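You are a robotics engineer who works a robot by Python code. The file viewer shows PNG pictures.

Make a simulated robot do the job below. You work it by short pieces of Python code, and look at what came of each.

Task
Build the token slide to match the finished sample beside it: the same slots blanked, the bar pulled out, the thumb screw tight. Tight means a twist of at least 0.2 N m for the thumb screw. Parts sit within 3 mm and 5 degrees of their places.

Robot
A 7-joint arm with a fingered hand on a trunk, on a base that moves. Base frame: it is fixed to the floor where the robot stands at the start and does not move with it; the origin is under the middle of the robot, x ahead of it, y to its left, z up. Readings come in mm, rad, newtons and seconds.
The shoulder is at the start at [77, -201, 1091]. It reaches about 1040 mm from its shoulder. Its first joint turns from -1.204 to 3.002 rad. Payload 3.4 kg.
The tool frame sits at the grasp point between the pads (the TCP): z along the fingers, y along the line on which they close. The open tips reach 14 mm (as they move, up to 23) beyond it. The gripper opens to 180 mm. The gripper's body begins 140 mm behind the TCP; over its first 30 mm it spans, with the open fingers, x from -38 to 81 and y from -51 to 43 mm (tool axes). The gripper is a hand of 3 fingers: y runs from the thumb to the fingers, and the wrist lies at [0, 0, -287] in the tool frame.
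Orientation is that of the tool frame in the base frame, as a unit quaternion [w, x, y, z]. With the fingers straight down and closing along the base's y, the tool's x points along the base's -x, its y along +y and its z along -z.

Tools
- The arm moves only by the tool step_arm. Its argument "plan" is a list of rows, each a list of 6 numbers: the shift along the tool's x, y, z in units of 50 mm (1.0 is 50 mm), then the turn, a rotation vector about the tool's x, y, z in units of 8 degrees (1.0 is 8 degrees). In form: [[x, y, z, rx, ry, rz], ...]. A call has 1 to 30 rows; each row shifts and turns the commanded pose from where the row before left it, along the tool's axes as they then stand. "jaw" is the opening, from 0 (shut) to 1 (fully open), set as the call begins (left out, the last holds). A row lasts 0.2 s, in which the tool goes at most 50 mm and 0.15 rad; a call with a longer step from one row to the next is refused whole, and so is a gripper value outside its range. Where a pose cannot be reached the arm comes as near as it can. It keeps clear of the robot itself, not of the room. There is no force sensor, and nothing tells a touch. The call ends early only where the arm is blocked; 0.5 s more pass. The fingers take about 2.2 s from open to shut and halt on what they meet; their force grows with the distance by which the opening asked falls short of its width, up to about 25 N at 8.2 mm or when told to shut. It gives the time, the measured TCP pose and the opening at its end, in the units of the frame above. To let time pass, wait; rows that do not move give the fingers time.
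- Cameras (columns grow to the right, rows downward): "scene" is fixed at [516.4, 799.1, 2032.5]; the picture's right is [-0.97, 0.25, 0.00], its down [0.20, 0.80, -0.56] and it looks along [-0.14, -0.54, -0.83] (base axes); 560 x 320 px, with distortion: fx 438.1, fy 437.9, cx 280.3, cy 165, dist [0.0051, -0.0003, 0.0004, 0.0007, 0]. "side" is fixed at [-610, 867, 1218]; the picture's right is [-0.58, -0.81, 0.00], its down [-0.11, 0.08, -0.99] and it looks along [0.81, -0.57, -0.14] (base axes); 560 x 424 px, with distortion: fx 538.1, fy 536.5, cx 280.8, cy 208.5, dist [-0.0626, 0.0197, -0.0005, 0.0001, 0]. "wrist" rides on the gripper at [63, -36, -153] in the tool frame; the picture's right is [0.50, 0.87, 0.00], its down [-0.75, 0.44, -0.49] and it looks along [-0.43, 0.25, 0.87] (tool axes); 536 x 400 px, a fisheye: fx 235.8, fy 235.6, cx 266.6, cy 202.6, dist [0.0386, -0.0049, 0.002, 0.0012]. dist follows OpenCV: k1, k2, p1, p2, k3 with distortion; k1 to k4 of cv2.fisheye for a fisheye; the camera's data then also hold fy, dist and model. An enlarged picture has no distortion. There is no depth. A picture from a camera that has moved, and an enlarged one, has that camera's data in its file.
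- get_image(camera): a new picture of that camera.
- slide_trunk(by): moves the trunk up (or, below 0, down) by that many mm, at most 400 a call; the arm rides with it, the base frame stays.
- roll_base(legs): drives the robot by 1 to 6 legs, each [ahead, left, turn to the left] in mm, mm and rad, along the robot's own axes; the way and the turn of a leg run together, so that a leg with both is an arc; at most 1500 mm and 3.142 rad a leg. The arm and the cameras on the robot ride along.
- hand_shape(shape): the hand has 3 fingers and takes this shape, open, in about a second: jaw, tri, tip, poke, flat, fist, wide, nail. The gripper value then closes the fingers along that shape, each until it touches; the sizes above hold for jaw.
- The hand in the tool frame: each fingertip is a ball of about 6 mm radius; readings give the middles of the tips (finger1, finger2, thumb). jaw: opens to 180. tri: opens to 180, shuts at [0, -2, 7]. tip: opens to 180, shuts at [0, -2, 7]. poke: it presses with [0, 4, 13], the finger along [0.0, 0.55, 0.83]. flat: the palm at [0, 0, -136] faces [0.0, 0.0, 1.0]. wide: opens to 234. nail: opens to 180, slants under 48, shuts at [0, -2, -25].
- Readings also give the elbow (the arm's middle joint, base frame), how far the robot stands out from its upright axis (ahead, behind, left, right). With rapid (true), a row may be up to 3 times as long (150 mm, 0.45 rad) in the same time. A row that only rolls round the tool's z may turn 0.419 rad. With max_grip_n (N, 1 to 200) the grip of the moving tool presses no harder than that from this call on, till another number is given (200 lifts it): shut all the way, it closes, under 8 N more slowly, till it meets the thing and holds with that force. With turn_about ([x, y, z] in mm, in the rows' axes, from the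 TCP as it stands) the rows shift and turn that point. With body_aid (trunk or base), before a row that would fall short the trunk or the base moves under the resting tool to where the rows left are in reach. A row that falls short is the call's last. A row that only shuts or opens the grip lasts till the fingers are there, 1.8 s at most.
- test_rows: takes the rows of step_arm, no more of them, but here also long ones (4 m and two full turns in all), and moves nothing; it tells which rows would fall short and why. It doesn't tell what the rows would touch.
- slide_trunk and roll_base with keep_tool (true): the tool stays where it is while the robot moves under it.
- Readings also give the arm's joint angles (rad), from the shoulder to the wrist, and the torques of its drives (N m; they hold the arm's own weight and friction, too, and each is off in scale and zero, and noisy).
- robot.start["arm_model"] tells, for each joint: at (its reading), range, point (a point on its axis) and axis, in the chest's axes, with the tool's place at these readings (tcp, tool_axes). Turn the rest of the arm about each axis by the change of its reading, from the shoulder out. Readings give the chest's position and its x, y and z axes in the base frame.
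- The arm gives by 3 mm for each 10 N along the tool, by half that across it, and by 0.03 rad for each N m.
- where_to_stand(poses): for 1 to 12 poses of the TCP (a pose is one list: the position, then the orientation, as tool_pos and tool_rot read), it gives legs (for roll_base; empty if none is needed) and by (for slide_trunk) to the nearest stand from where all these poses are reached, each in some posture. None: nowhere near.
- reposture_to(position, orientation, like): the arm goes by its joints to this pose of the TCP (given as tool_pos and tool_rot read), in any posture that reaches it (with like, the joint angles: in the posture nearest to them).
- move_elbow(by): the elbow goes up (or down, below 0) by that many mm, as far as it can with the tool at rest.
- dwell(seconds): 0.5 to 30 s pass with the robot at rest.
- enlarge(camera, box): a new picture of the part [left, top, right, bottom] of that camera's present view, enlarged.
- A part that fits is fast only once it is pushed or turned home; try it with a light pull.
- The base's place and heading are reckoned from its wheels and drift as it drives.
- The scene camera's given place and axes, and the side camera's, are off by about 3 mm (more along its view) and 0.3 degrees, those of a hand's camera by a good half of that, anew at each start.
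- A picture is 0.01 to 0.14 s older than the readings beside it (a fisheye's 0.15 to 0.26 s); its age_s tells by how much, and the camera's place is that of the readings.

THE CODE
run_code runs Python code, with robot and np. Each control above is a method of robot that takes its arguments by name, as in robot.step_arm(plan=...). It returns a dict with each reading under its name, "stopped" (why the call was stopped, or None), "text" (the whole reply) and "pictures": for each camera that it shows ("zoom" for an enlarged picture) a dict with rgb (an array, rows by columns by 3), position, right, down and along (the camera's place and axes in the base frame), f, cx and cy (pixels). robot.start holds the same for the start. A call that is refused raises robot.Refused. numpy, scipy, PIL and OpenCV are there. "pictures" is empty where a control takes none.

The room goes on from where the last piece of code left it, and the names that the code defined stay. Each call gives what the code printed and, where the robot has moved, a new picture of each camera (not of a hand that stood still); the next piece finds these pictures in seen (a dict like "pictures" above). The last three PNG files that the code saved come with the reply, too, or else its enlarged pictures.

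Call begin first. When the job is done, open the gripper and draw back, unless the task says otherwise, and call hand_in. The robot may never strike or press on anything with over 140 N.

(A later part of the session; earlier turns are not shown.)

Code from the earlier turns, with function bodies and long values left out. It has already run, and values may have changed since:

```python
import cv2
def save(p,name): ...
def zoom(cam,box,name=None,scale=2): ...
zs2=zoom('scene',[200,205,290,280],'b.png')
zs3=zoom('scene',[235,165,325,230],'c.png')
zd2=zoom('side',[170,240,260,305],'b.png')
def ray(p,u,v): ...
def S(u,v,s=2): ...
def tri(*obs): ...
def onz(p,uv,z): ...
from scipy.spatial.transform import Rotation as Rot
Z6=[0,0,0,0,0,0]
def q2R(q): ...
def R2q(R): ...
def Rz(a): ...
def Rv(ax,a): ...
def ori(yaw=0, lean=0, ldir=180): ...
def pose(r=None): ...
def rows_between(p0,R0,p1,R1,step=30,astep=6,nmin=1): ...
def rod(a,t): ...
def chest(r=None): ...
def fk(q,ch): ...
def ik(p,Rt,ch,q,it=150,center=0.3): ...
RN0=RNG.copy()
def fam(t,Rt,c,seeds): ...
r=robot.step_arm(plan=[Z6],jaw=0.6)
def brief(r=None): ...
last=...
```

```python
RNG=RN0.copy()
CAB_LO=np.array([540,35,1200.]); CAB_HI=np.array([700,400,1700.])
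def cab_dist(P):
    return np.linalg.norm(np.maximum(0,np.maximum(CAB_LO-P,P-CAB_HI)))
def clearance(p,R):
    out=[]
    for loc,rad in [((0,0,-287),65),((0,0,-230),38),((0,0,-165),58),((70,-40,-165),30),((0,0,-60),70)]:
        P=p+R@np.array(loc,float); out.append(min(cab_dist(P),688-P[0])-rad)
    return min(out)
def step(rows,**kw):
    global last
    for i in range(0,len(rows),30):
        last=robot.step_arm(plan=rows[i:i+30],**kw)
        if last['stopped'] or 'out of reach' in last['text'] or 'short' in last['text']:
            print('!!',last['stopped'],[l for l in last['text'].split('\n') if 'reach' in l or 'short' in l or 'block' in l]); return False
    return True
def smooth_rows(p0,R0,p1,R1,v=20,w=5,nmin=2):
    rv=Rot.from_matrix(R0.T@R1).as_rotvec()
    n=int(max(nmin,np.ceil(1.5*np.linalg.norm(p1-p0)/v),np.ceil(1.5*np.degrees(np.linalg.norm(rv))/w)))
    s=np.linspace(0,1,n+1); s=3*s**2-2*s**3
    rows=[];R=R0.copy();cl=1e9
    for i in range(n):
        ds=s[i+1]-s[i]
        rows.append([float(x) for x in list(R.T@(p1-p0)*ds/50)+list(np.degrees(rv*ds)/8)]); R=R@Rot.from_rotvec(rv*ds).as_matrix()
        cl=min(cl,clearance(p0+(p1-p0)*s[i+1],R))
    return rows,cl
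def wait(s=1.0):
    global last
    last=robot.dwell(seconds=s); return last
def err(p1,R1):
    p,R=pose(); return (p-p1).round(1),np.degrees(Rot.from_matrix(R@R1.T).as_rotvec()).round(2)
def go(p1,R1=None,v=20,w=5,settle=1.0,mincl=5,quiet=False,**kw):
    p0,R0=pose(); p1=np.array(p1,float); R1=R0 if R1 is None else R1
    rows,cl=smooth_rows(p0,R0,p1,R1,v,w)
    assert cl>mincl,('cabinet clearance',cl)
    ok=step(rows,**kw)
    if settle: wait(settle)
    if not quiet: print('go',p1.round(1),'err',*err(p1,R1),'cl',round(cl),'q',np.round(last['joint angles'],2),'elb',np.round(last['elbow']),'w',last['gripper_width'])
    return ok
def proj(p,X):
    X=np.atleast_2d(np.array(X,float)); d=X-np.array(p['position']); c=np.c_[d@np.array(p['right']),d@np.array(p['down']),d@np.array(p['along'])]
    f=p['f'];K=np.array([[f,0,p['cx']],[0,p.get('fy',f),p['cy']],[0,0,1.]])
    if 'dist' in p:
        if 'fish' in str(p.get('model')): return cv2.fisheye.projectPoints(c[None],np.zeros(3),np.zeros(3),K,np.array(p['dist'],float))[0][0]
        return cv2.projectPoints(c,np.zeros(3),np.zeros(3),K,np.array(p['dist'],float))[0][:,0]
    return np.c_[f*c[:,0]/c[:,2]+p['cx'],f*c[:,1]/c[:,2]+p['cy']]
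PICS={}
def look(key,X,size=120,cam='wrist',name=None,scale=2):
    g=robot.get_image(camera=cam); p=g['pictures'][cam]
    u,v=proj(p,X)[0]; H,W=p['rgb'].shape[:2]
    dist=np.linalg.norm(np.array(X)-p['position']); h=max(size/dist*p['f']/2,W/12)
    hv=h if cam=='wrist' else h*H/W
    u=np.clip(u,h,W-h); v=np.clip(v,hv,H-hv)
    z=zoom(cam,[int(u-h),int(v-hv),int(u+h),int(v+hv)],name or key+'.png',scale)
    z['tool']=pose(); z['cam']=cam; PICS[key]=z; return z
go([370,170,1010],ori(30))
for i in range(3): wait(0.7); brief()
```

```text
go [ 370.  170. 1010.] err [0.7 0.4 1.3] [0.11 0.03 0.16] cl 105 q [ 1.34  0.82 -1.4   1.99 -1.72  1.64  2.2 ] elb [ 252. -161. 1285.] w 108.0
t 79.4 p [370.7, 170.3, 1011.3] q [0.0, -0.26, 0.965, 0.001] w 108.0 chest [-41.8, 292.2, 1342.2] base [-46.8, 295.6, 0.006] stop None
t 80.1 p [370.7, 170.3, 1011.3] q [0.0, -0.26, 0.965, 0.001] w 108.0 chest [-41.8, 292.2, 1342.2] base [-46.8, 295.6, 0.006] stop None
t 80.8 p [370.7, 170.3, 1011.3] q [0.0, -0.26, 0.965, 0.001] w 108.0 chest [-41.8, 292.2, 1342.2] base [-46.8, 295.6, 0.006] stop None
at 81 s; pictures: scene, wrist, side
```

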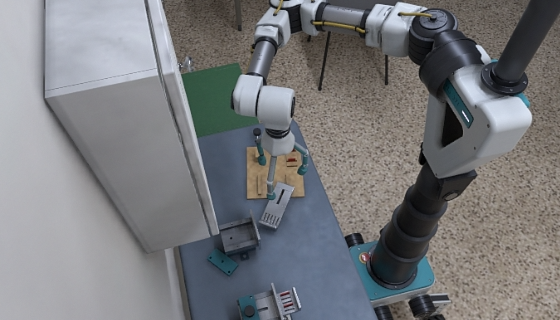

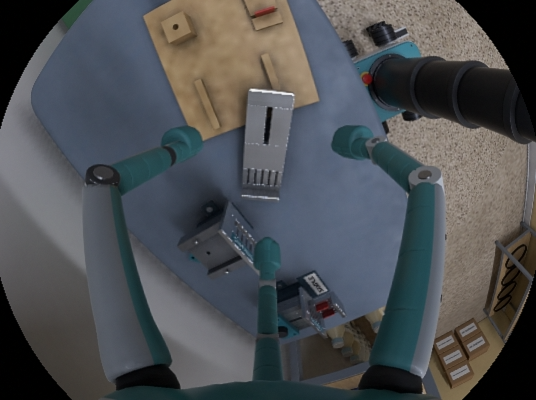

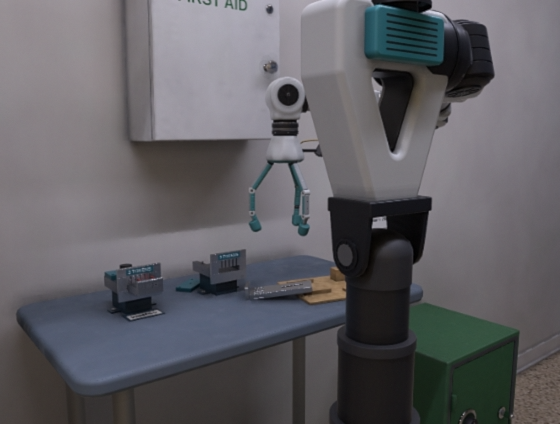

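```python
look('bar1',(368,178,865),180)
look('body1',(490,260,910),150)
look('samp1',(450,480,915),170)
for k in ('bar1','body1','samp1'): print({a:b for a,b in PICS[k].items() if a not in('rgb','tool')})
```

```text
{'position': array([ 335.4,  107.1, 1164.5]), 'right': array([-0.867,  0.498,  0.002]), 'down': array([0.434, 0.754, 0.492]), 'along': array([ 0.244,  0.428, -0.87 ]), 'f': 806.8, 'cx': 249.6, 'cy': 511.3, 'age_s': 0.189, 'cam': 'wrist'}
{'position': array([ 335.4,  107.1, 1164.5]), 'right': array([-0.867,  0.498,  0.002]), 'down': array([0.434, 0.754, 0.492]), 'along': array([ 0.244,  0.428, -0.87 ]), 'f': 1083.7, 'cx': 483.1, 'cy': 60.8, 'age_s': 0.189, 'cam': 'wrist'}
{'position': array([ 335.4,  107.1, 1164.5]), 'right': array([-0.867,  0.498,  0.002]), 'down': array([0.434, 0.754, 0.492]), 'along': array([ 0.244,  0.428, -0.87 ]), 'f': 1044.8, 'cx': 21.0, 'cy': -301.7, 'age_s': 0.189, 'cam': 'wrist'}
at 81 s; pictures: bar1.png, body1.png, samp1.png
```

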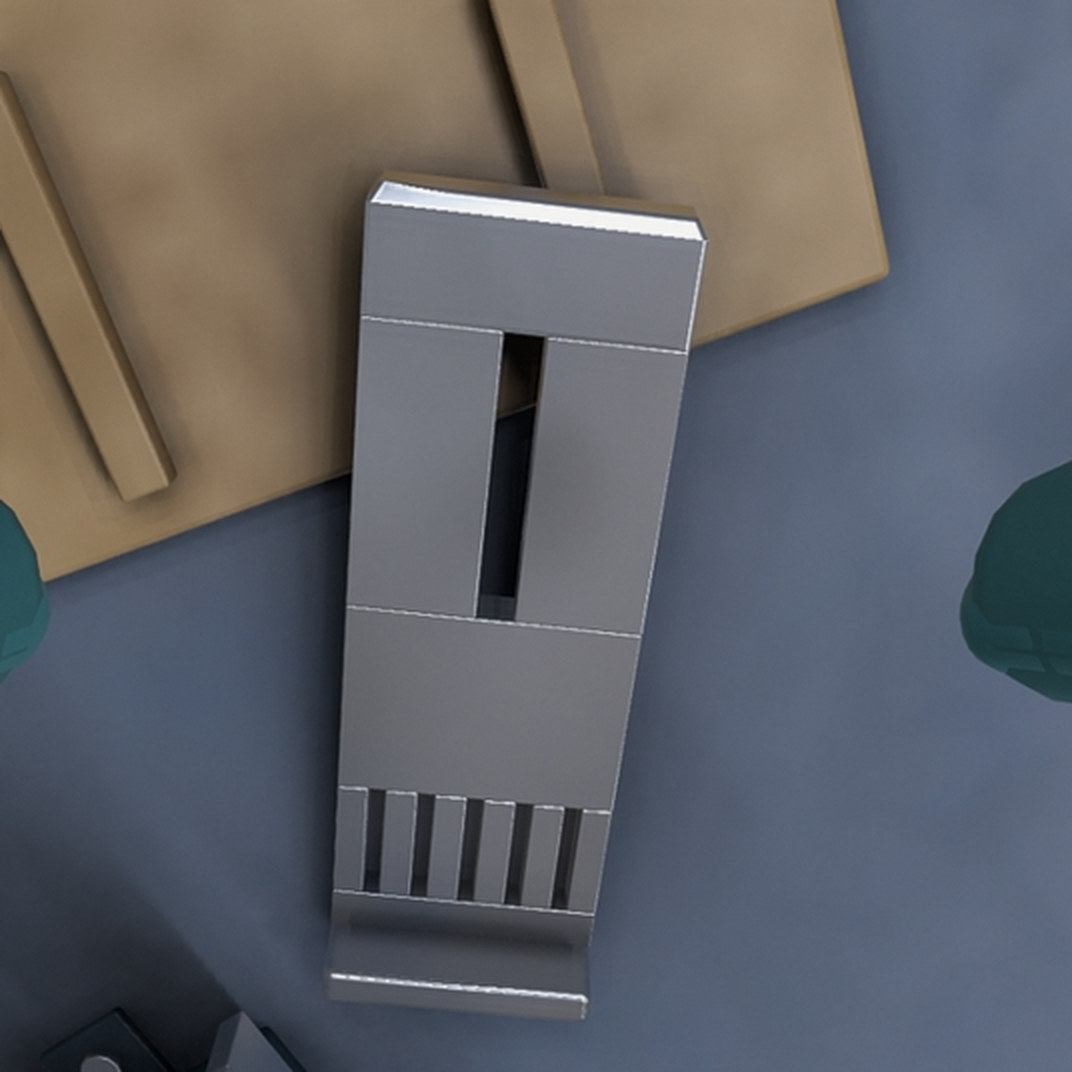

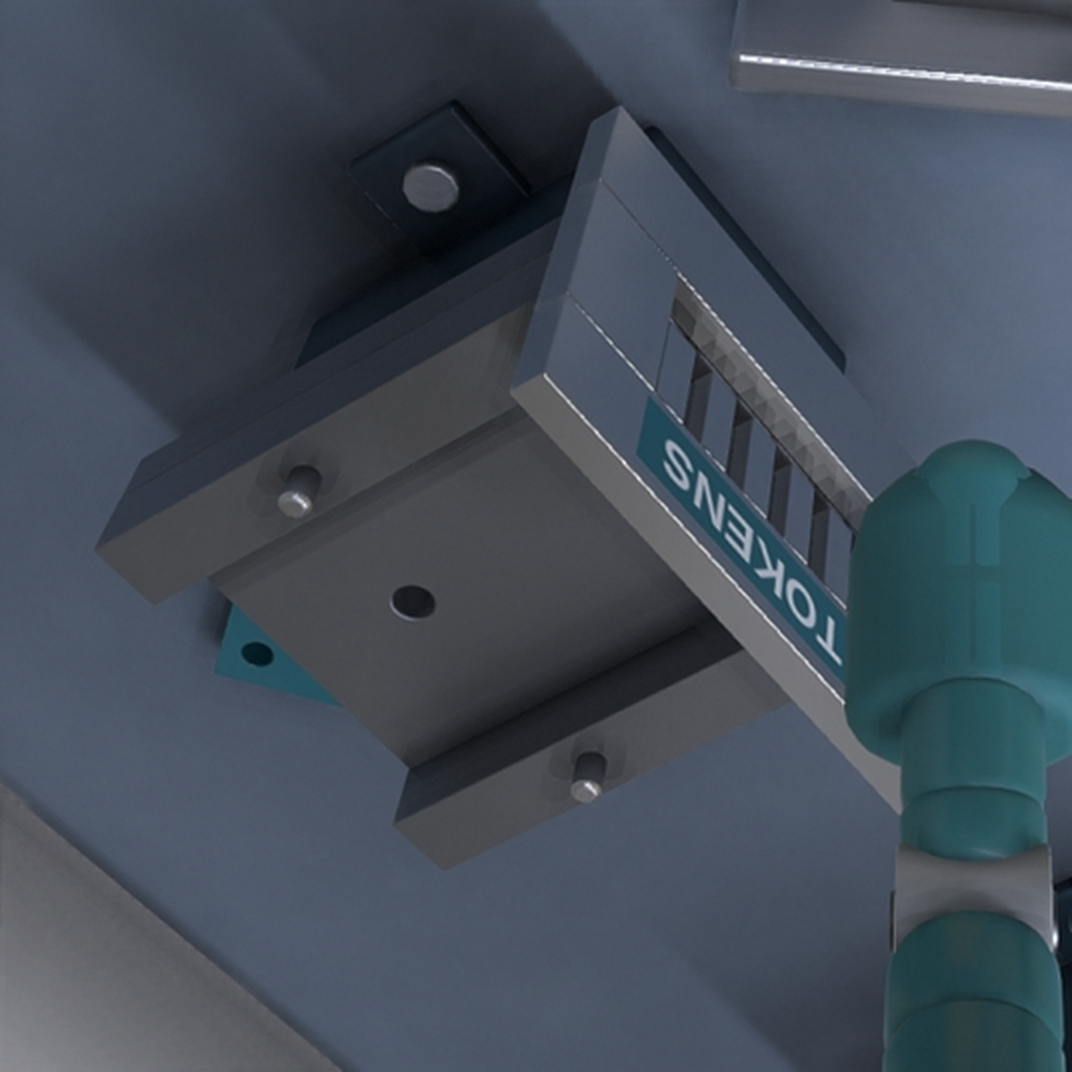

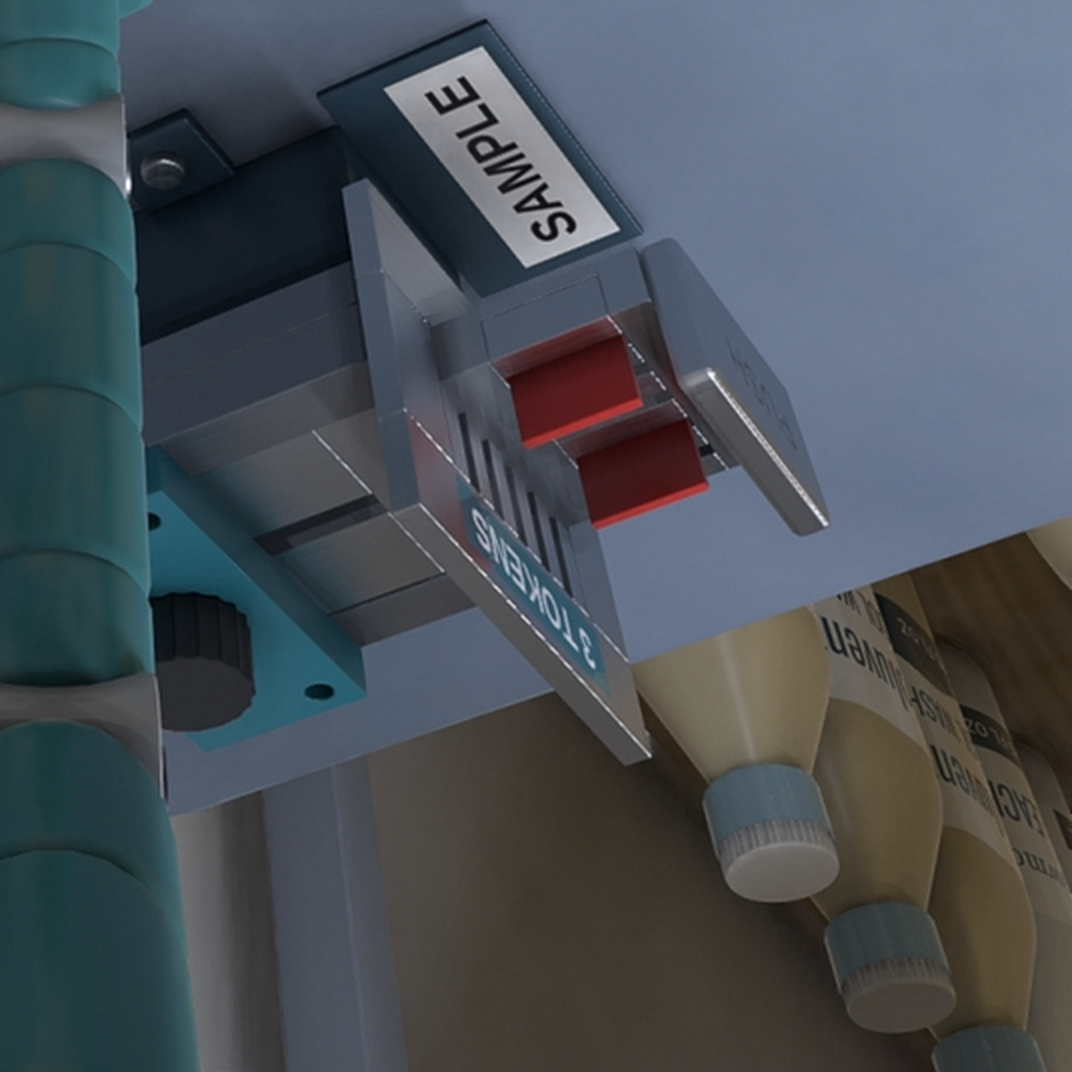

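```python
go([440,290,1005],ori(-5,5),jaw=0.8)
look('bar2',(368,178,865),180)
look('body2',(490,260,910),150)
look('samp2',(450,480,915),170)
```

```text
go [ 440.  290. 1005.] err [-1.5 -0.9  0.4] [-0.33 -0.15 -0.18] cl 60 q [ 1.34  0.48 -1.39  1.73 -1.86  1.65  2.88] elb [ 323.  -51. 1268.] w 145.8
at 85 s; pictures: scene, wrist, side, bar2.png, body2.png, samp2.png
```

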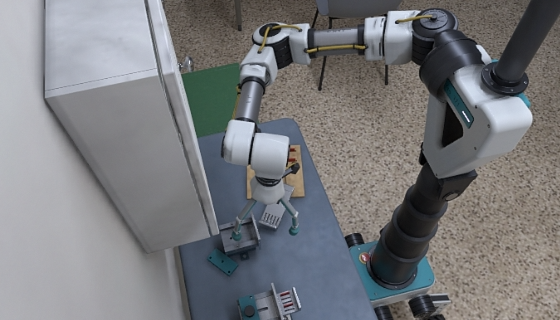

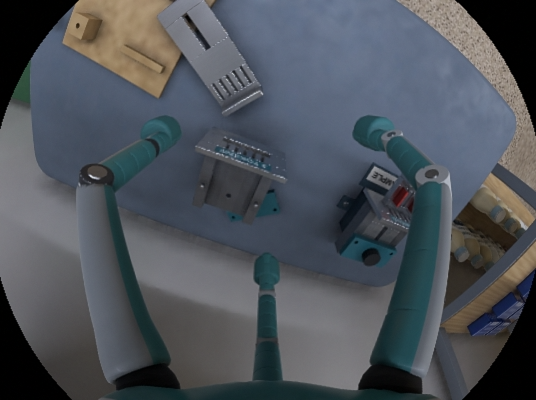

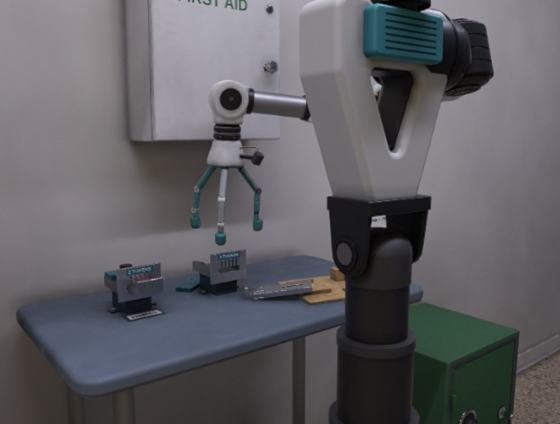

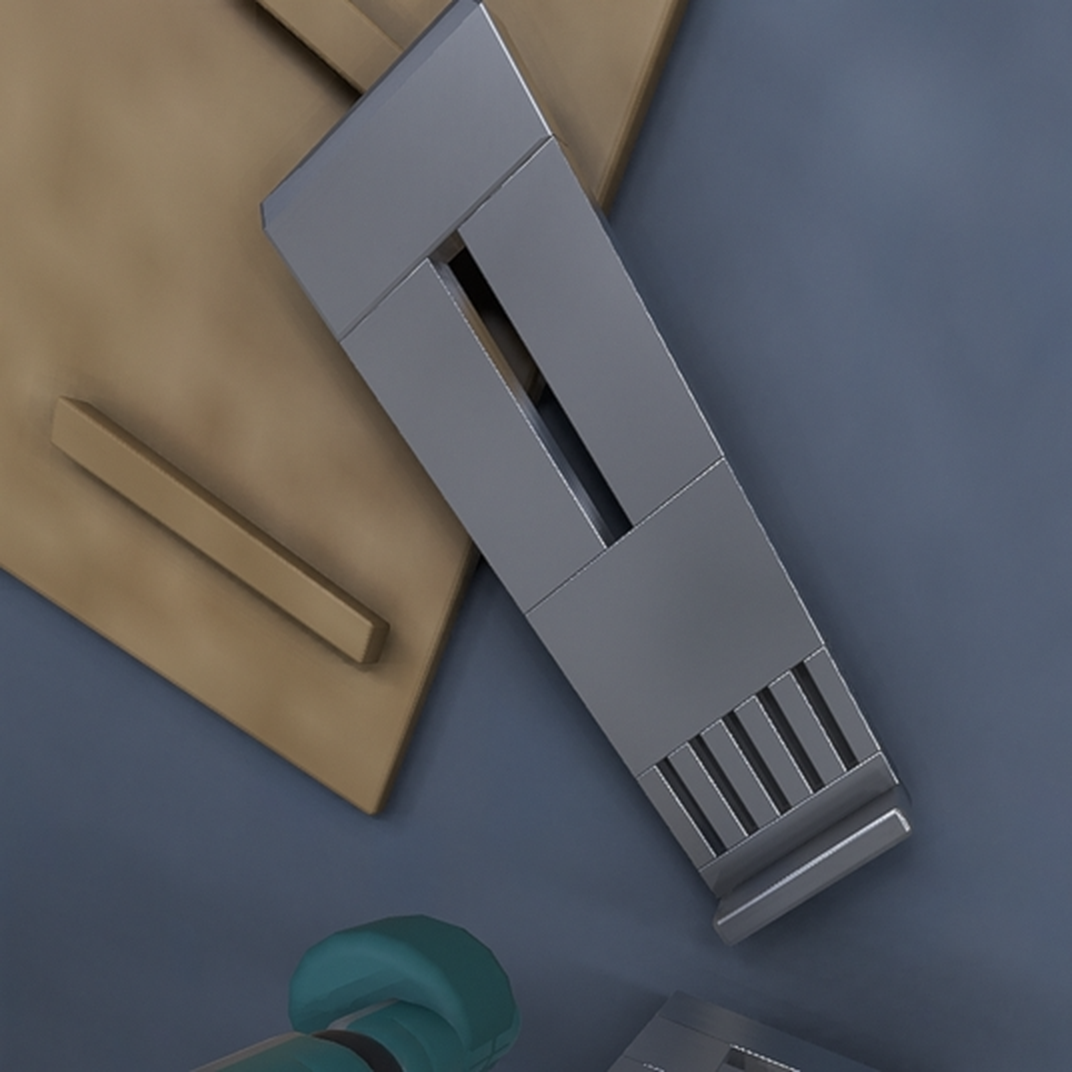

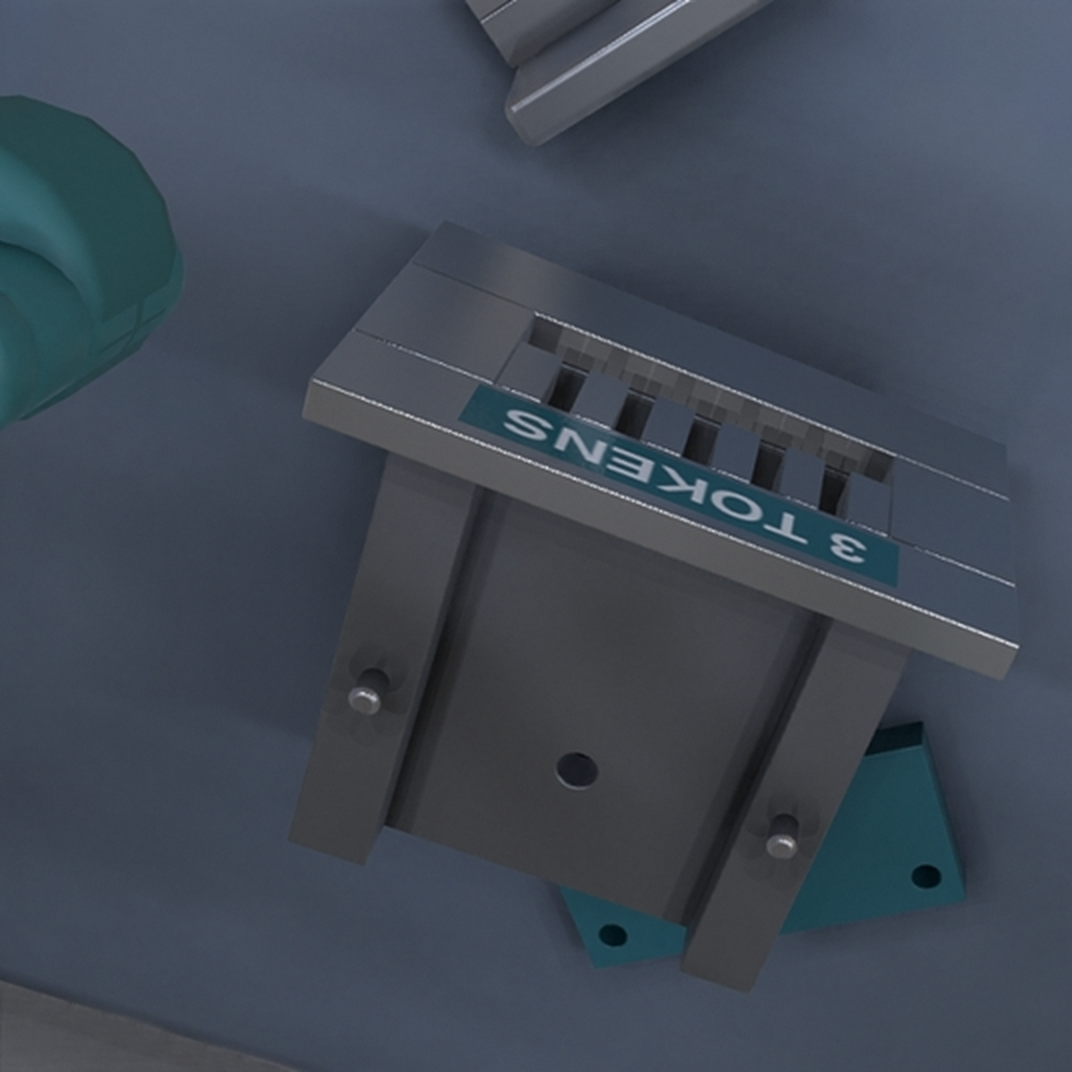

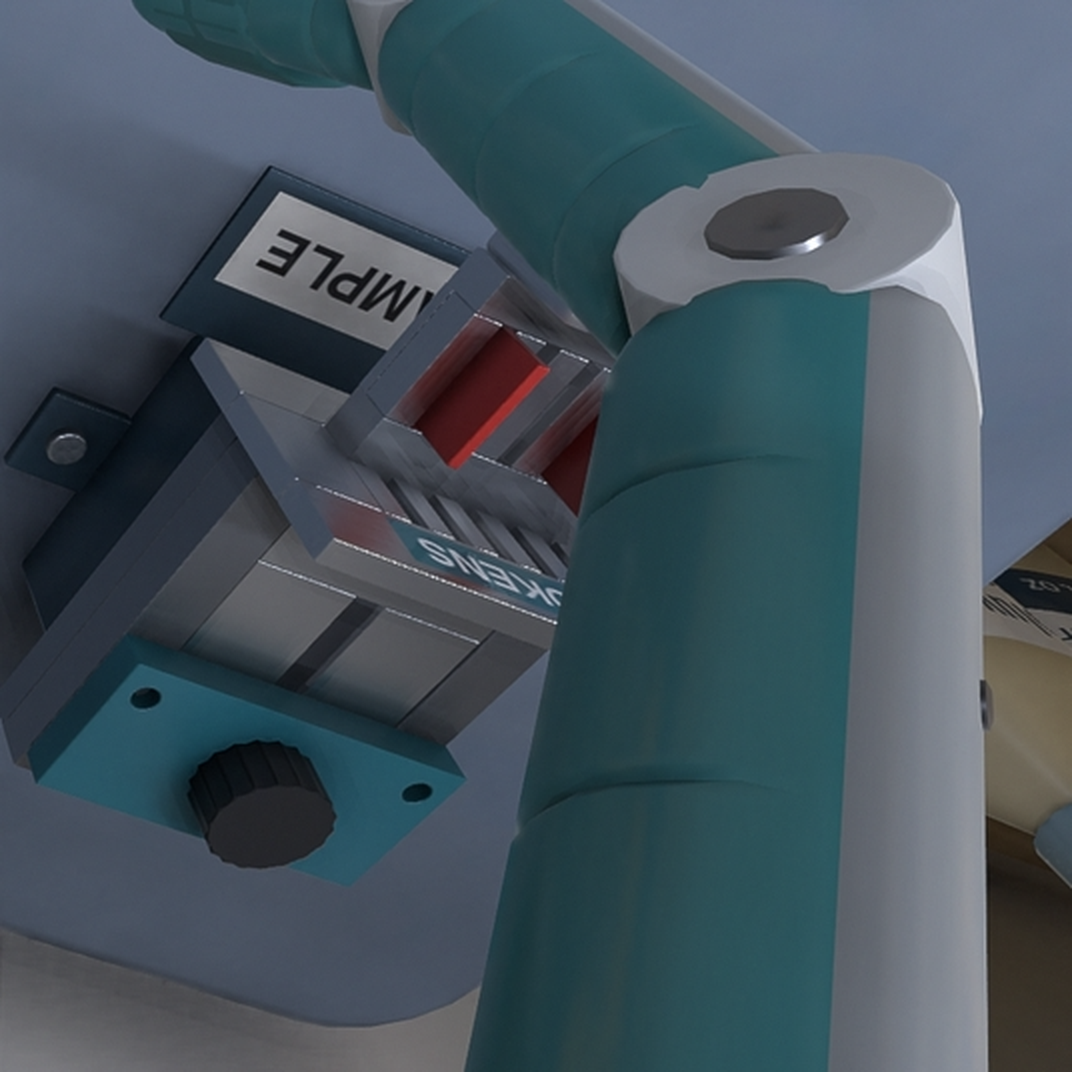

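```python
go([420,280,1005],ori(110,5))
go([440,270,1005],ori(230,5))
look('bar3',(368,178,865),180)
look('body3',(490,260,910),150)
look('plate3',(570,315,850),120)
```

```text
go [ 420.  280. 1005.] err [ 0.7  0.1 -0.4] [ 0.34  0.29 -0.1 ] cl 47 q [ 1.46  0.52 -1.54  1.79 -1.76  1.54  0.92] elb [ 322.  -65. 1303.] w 145.8
go [ 440.  270. 1005.] err [ 1.7  1.4 -0.3] [ 0.   -0.44  0.1 ] cl 22 q [ 1.55  0.53 -1.64  1.75 -1.7   1.46 -1.21] elb [ 321.  -68. 1334.] w 145.8
at 103 s; pictures: scene, wrist, side, bar3.png, body3.png, plate3.png
```

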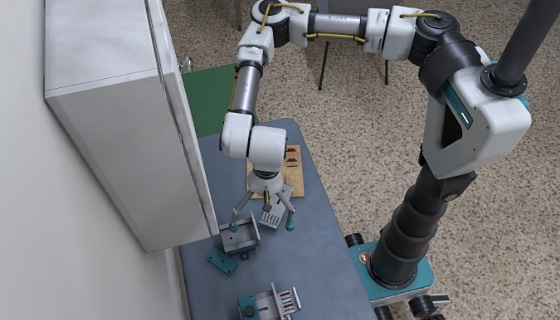

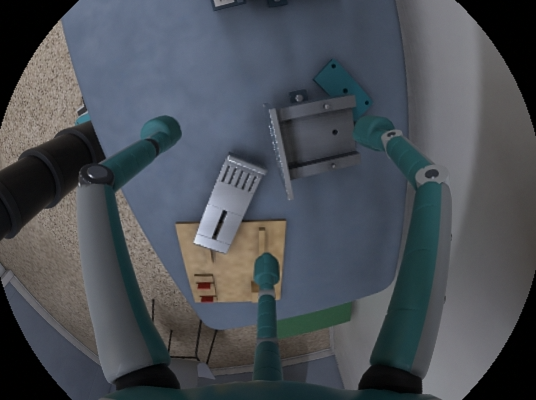

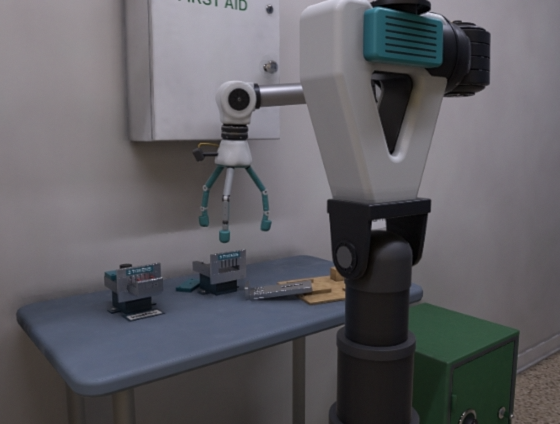

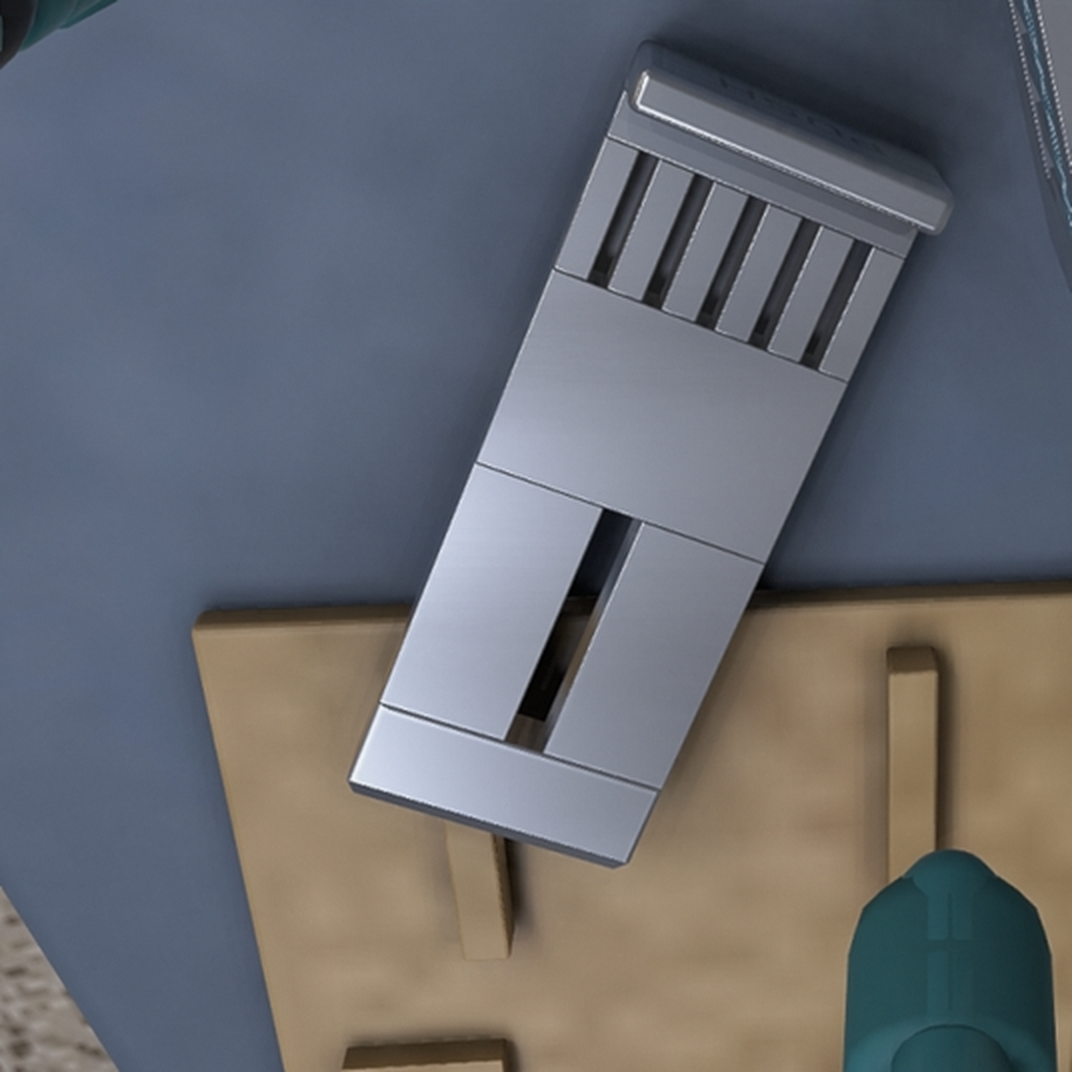

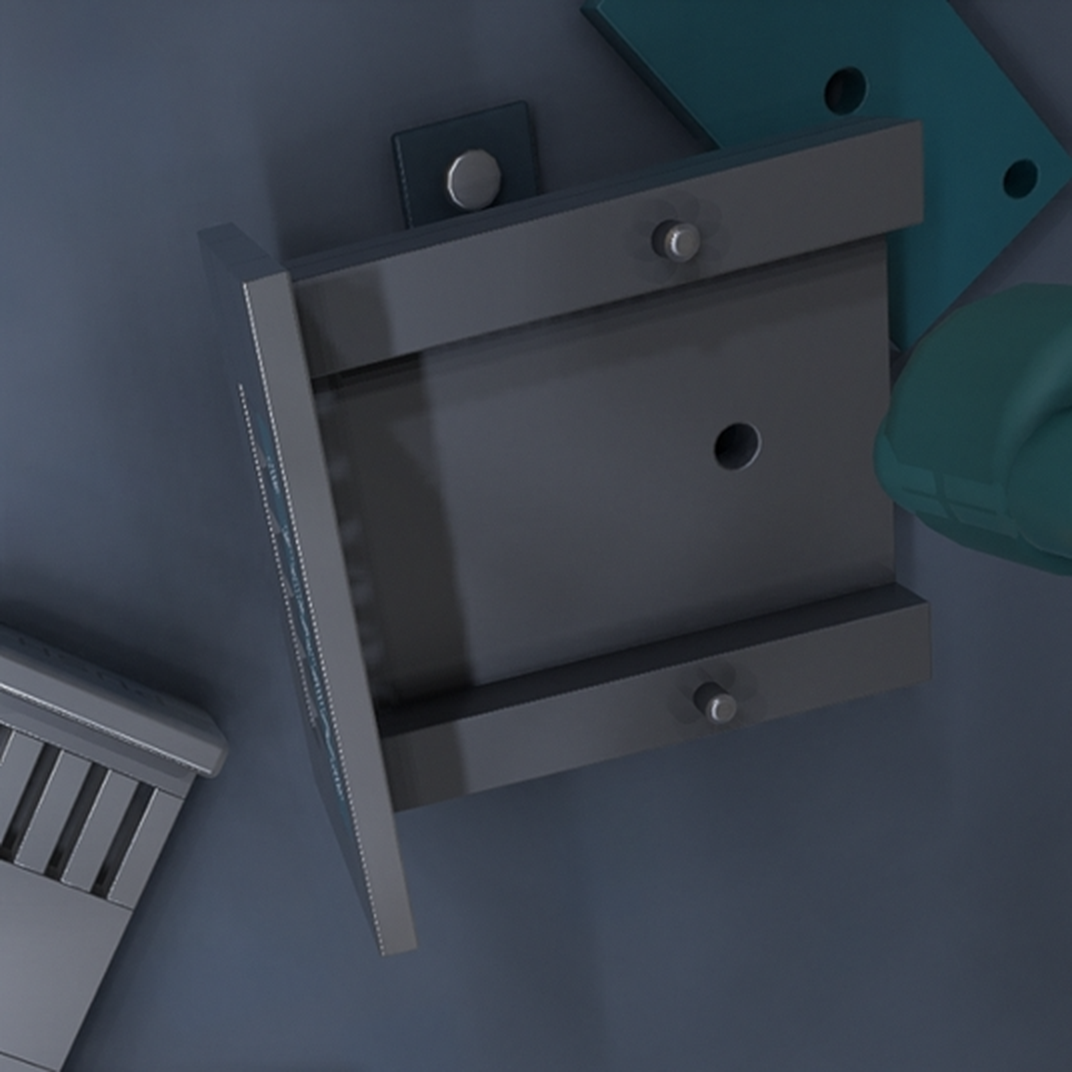

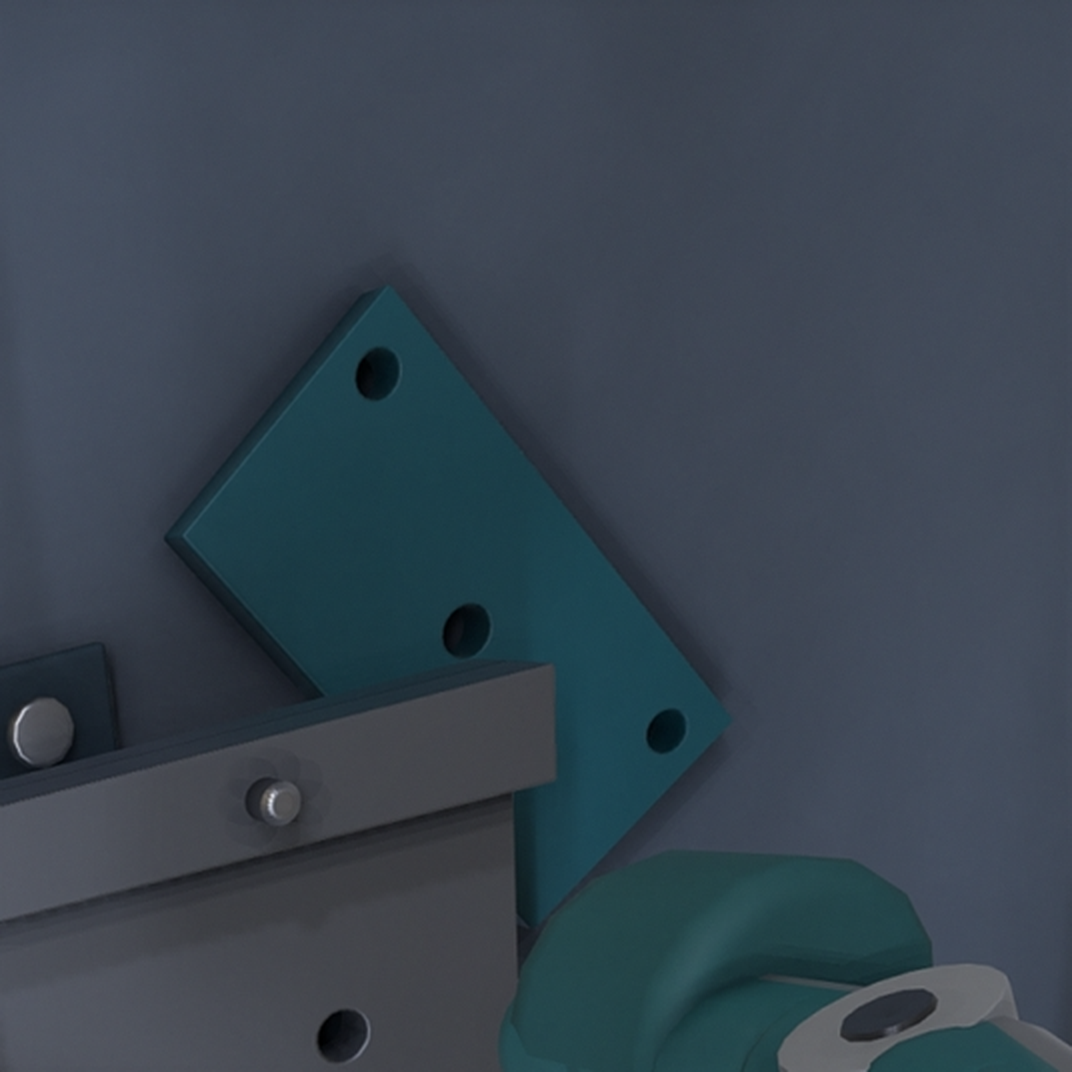

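```python
from scipy.optimize import least_squares
OBS={}
OBS['body1']=dict(hole=(413,602),pinM=(295,502),pinP=(587,789),ftfM=(546,374),ftbM=(511,389),rMo=(95,549),rMi=(155,604),rPi=(394,824),rPo=(443,870),wM=(678,272),phb=(257,654))
OBS['body2']=dict(hole=(577,770),pinM=(365,701),pinP=(782,845),ftfM=(312,378),ftbM=(303,415),ftfP=(1018,647),ftbP=(1002,681),rMo=(289,839),rMi=(365,865),rPi=(681,969),rPo=(749,993),wM=(535,313),wP=(895,455),phb=(613,935),pha=(926,877))
OBS['body3']=dict(hole=(737,446),pinM=(720,708),pinP=(684,242),ftfM=(383,954),ftbM=(417,948),ftfP=(246,283),ftbP=(288,272),rMo=(931,678),rMi=(929,602),rPi=(923,221),rPo=(921,121),phb=(1021,179),phc=(845,90),bolt=(474,179))
OBS['plate3']=dict(pha=(378,374),phc=(467,630),phb=(667,731),pc1=(388,286),pc2=(185,535),pc3=(733,718),hole=(344,1036),pinP=(283,803))
OBS['bar1']=dict(srA=(503,332),srB=(547,337),sfA=(477,617),sfB=(516,622),l1A=(361,317),l1B=(688,352),l2A=(346,605),l2B=(641,636),l3A=(338,787),l3B=(611,812),l4A=(333,890),l4B=(594,914),l0A=(369,202),l0B=(707,240))
OBS['bar2']=dict(l1A=(339,340),l1B=(553,135),l2A=(526,613),l2B=(724,457),l3A=(638,776),l3B=(824,646),l4A=(699,869),l4B=(882,752),srA=(428,258),srB=(458,230),sfA=(607,547),sfB=(634,526),l0A=(264,226),l0B=(482,3))
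OBS['bar3']=dict(l1A=(658,790),l1B=(380,704),l2A=(765,563),l2B=(475,462),l3A=(847,381),l3B=(554,268),l4A=(906,259),l4B=(607,137),srA=(544,754),srB=(503,741),sfA=(643,521),sfB=(603,507),l0A=(628,862),l0B=(350,780))
PICS['zs2']=dict(zs2,cam='scene');PICS['zd2']=dict(zd2,cam='side');PICS['zs3']=dict(zs3,cam='scene')
OBS['zs2']=dict(hole=(440,280),pinP=(496,341),pinM=(447,154),ftfP=(690,288),ftfM=(615,34),ftbM=(600,37),ftbP=(674,292),rPo=(391,399),rPi=(383,362),rMo=(338,174),rMi=(346,208),bolt=(555,431),phc=(367,478),pha=(424,566),phb=(266,445),pc1=(425,596),pc2=(503,508),pc3=(236,451),pc4=(315,365))
OBS['zd2']=dict(pinP=(405,274),ftfP=(513,197),ftfM=(944,128),ftbP=(498,194),rPo=(283,280),rPi=(343,270),phc=(256,553),pha=(123,597),phb=(275,503),pc1=(72,606),pc2=(260,621),pc3=(255,492),wP=(609,425),wM=(863,384))
OBS['zs3']=dict(l1A=(516,210),l1B=(676,265),l2A=(452,352),l2B=(617,410),l3A=(405,461),l3B=(571,519),srA=(584,234),srB=(606,241),sfA=(524,377),sfB=(546,384))
def camRT(p):
    M=np.c_[p['right'],p['down'],p['along']]; u,s,vt=np.linalg.svd(M); return np.array(p['position'],float),u@vt
def adj(p,he,dv=np.zeros(6)):
    t,M=camRT(p); t=t+M@he[:3]+dv[:3]; M=Rot.from_rotvec(dv[3:]).as_matrix()@M@Rot.from_rotvec(he[3:]).as_matrix()
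    q=dict(p); q.update(position=t,right=M[:,0],down=M[:,1],along=M[:,2]); return q
def gkey(p): return p['cam'] if p['cam']!='wrist' else tuple(np.round(p['position'],0))
def BA(OBS):
    cnt={}
    for k,o in OBS.items():
        for n in o: cnt.setdefault(n,set()).add(gkey(PICS[k]))
    names=[n for n in cnt if len(cnt[n])>1]; groups=list({gkey(PICS[k]) for k in OBS})
    X0=np.array([tri(*[(PICS[k],S(*o[n])) for k,o in OBS.items() if n in o])[0] for n in names])
    def res(x,ret=False):
        he=x[:6]; dv=x[6:6+6*len(groups)].reshape(-1,6); X=x[6+6*len(groups):].reshape(-1,3); out=[he[:3]/2,he[3:]/0.004]; rep={}
        for g,d in zip(groups,dv): out+= [d[:3]/10,d[3:]/0.01] if isinstance(g,str) else [d[:3]/0.6,d[3:]/0.002]
        for k,o in OBS.items():
            p=PICS[k]; q=adj(p,he if p['cam']=='wrist' else np.zeros(6),dv[groups.index(gkey(p))]); ns=[n for n in o if n in names]
            e=proj(q,X[[names.index(n) for n in ns]])-np.array([S(*o[n]) for n in ns]); out.append(e.ravel()/0.6); rep[k]=np.sqrt((e**2).mean()).round(2)
        return rep if ret else np.concatenate(out)
    s=least_squares(res,np.r_[np.zeros(6+6*len(groups)),X0.ravel()],loss='soft_l1',x_scale='jac')
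    x=s.x; print(res(x,True))
    return x[:6],dict(zip(groups,x[6:6+6*len(groups)].reshape(-1,6))),dict(zip(names,x[6+6*len(groups):].reshape(-1,3)))
HE,DV,PTS=BA(OBS)
print('HE',HE[:3],np.degrees(HE[3:]))
for g,d in DV.items(): print(g,d[:3],np.degrees(d[3:]))
for n,X in PTS.items(): print(n,X.round(1))
```

```text
{'body1': np.float64(0.23), 'body2': np.float64(0.35), 'body3': np.float64(0.23), 'plate3': np.float64(0.18), 'bar1': np.float64(0.41), 'bar2': np.float64(0.46), 'bar3': np.float64(0.37), 'zs2': np.float64(0.36), 'zd2': np.float64(0.42), 'zs3': np.float64(0.3)}
HE [-0.34  -0.288 -0.126] [-0.046  0.018  0.003]
side [ 1.887  4.094 -1.776] [ 0.06  -0.067  0.275]
(np.float64(359.0), np.float64(259.0), np.float64(1151.0)) [ 0.034 -0.236  0.4  ] [-0.035 -0.015 -0.015]
(np.float64(438.0), np.float64(342.0), np.float64(1159.0)) [ 0.064  0.05  -0.207] [ 0.004 -0.005  0.067]
(np.float64(335.0), np.float64(107.0), np.float64(1164.0)) [-0.111  0.14  -0.132] [ 0.041  0.022 -0.047]
scene [ 1.35   6.819 -0.445] [ 0.066 -0.149  0.502]
hole [533.1 271.7 896.3]
pinM [522.8 236.2 914.8]
pinP [519.4 306.  915.1]
ftfM [460.9 220.6 943.8]
ftbM [466.2 220.6 943.5]
rMo [559.7 231.4 908.5]
rMi [558.9 244.5 908.6]
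rPi [556.1 301.4 908.7]
rPo [555.6 314.4 908.6]
wM [460.1 239.6 896.6]
phb [601.1 295.5 850.3]
ftfP [456.3 315.5 943.8]
ftbP [461.6 315.8 943.6]
wP [456.7 296.3 897.9]
pha [556.9 349.3 850.2]
phc [569.7 314.9 850.3]
bolt [506.  312.5 847.9]
pc1 [558.5 359.3 849.7]
pc2 [528.4 334.5 849.7]
pc3 [611.3 295.4 850.3]
srA [350.6 136.  871.1]
srB [344.4 140.5 870.9]
sfA [379.9 177.  863.7]
sfB [373.8 181.5 864. ]
l1A [369.6 122.2 871.4]
l1B [325.1 154.3 871.2]
l2A [399.5 163.  863.5]
l2B [354.7 195.6 864.1]
l3A [421.6 194.1 858.6]
l3B [377.  226.2 858.8]
l4A [436.2 213.8 855.4]
l4B [391.4 246.2 855.6]
l0A [359.4 108.1 873.5]
l0B [315.  140.2 873.1]
at 103 s; pictures: none, as the robot has not moved
```

```python
go([400,290,1010],ori(210))
FP={}
for j,n in [(0.43,'f43'),(0.15,'f15'),(0.04,'f04')]:
    step([Z6],jaw=j); wait(1.0); p,R=pose()
    look(n,p+np.array([-9,-8,50]),260,cam='side'); FP[n]=last['fingertips']; print(last['gripper_width'],last['fingertips'],PICS[n]['f'],np.linalg.norm(p-PICS[n]['position']))
```

```text
go [ 400.  290. 1010.] err [-2.7 -1.1  0.6] [-0.03  0.11 -0.34] cl 61 q [ 1.53  0.49 -1.62  1.77 -1.63  1.52 -0.8 ] elb [ 328.  -54. 1322.] w 145.8
77.0 [[39.7, 22.0, 9.0], [-37.9, 22.4, 7.4], [0.0, -45.2, 6.1]] 2495.1 1179.7744106395935
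26.0 [[16.7, 10.2, 8.8], [-17.4, 10.2, 7.7], [0.4, -20.0, 6.9]] 2495.1 1179.7744106395935
6.4 [[9.3, 3.7, 7.3], [-9.8, 5.8, 6.9], [0.0, -10.0, 7.0]] 2495.1 1179.7744106395935
at 113 s; pictures: scene, wrist, side, f43.png, f15.png, f04.png
```

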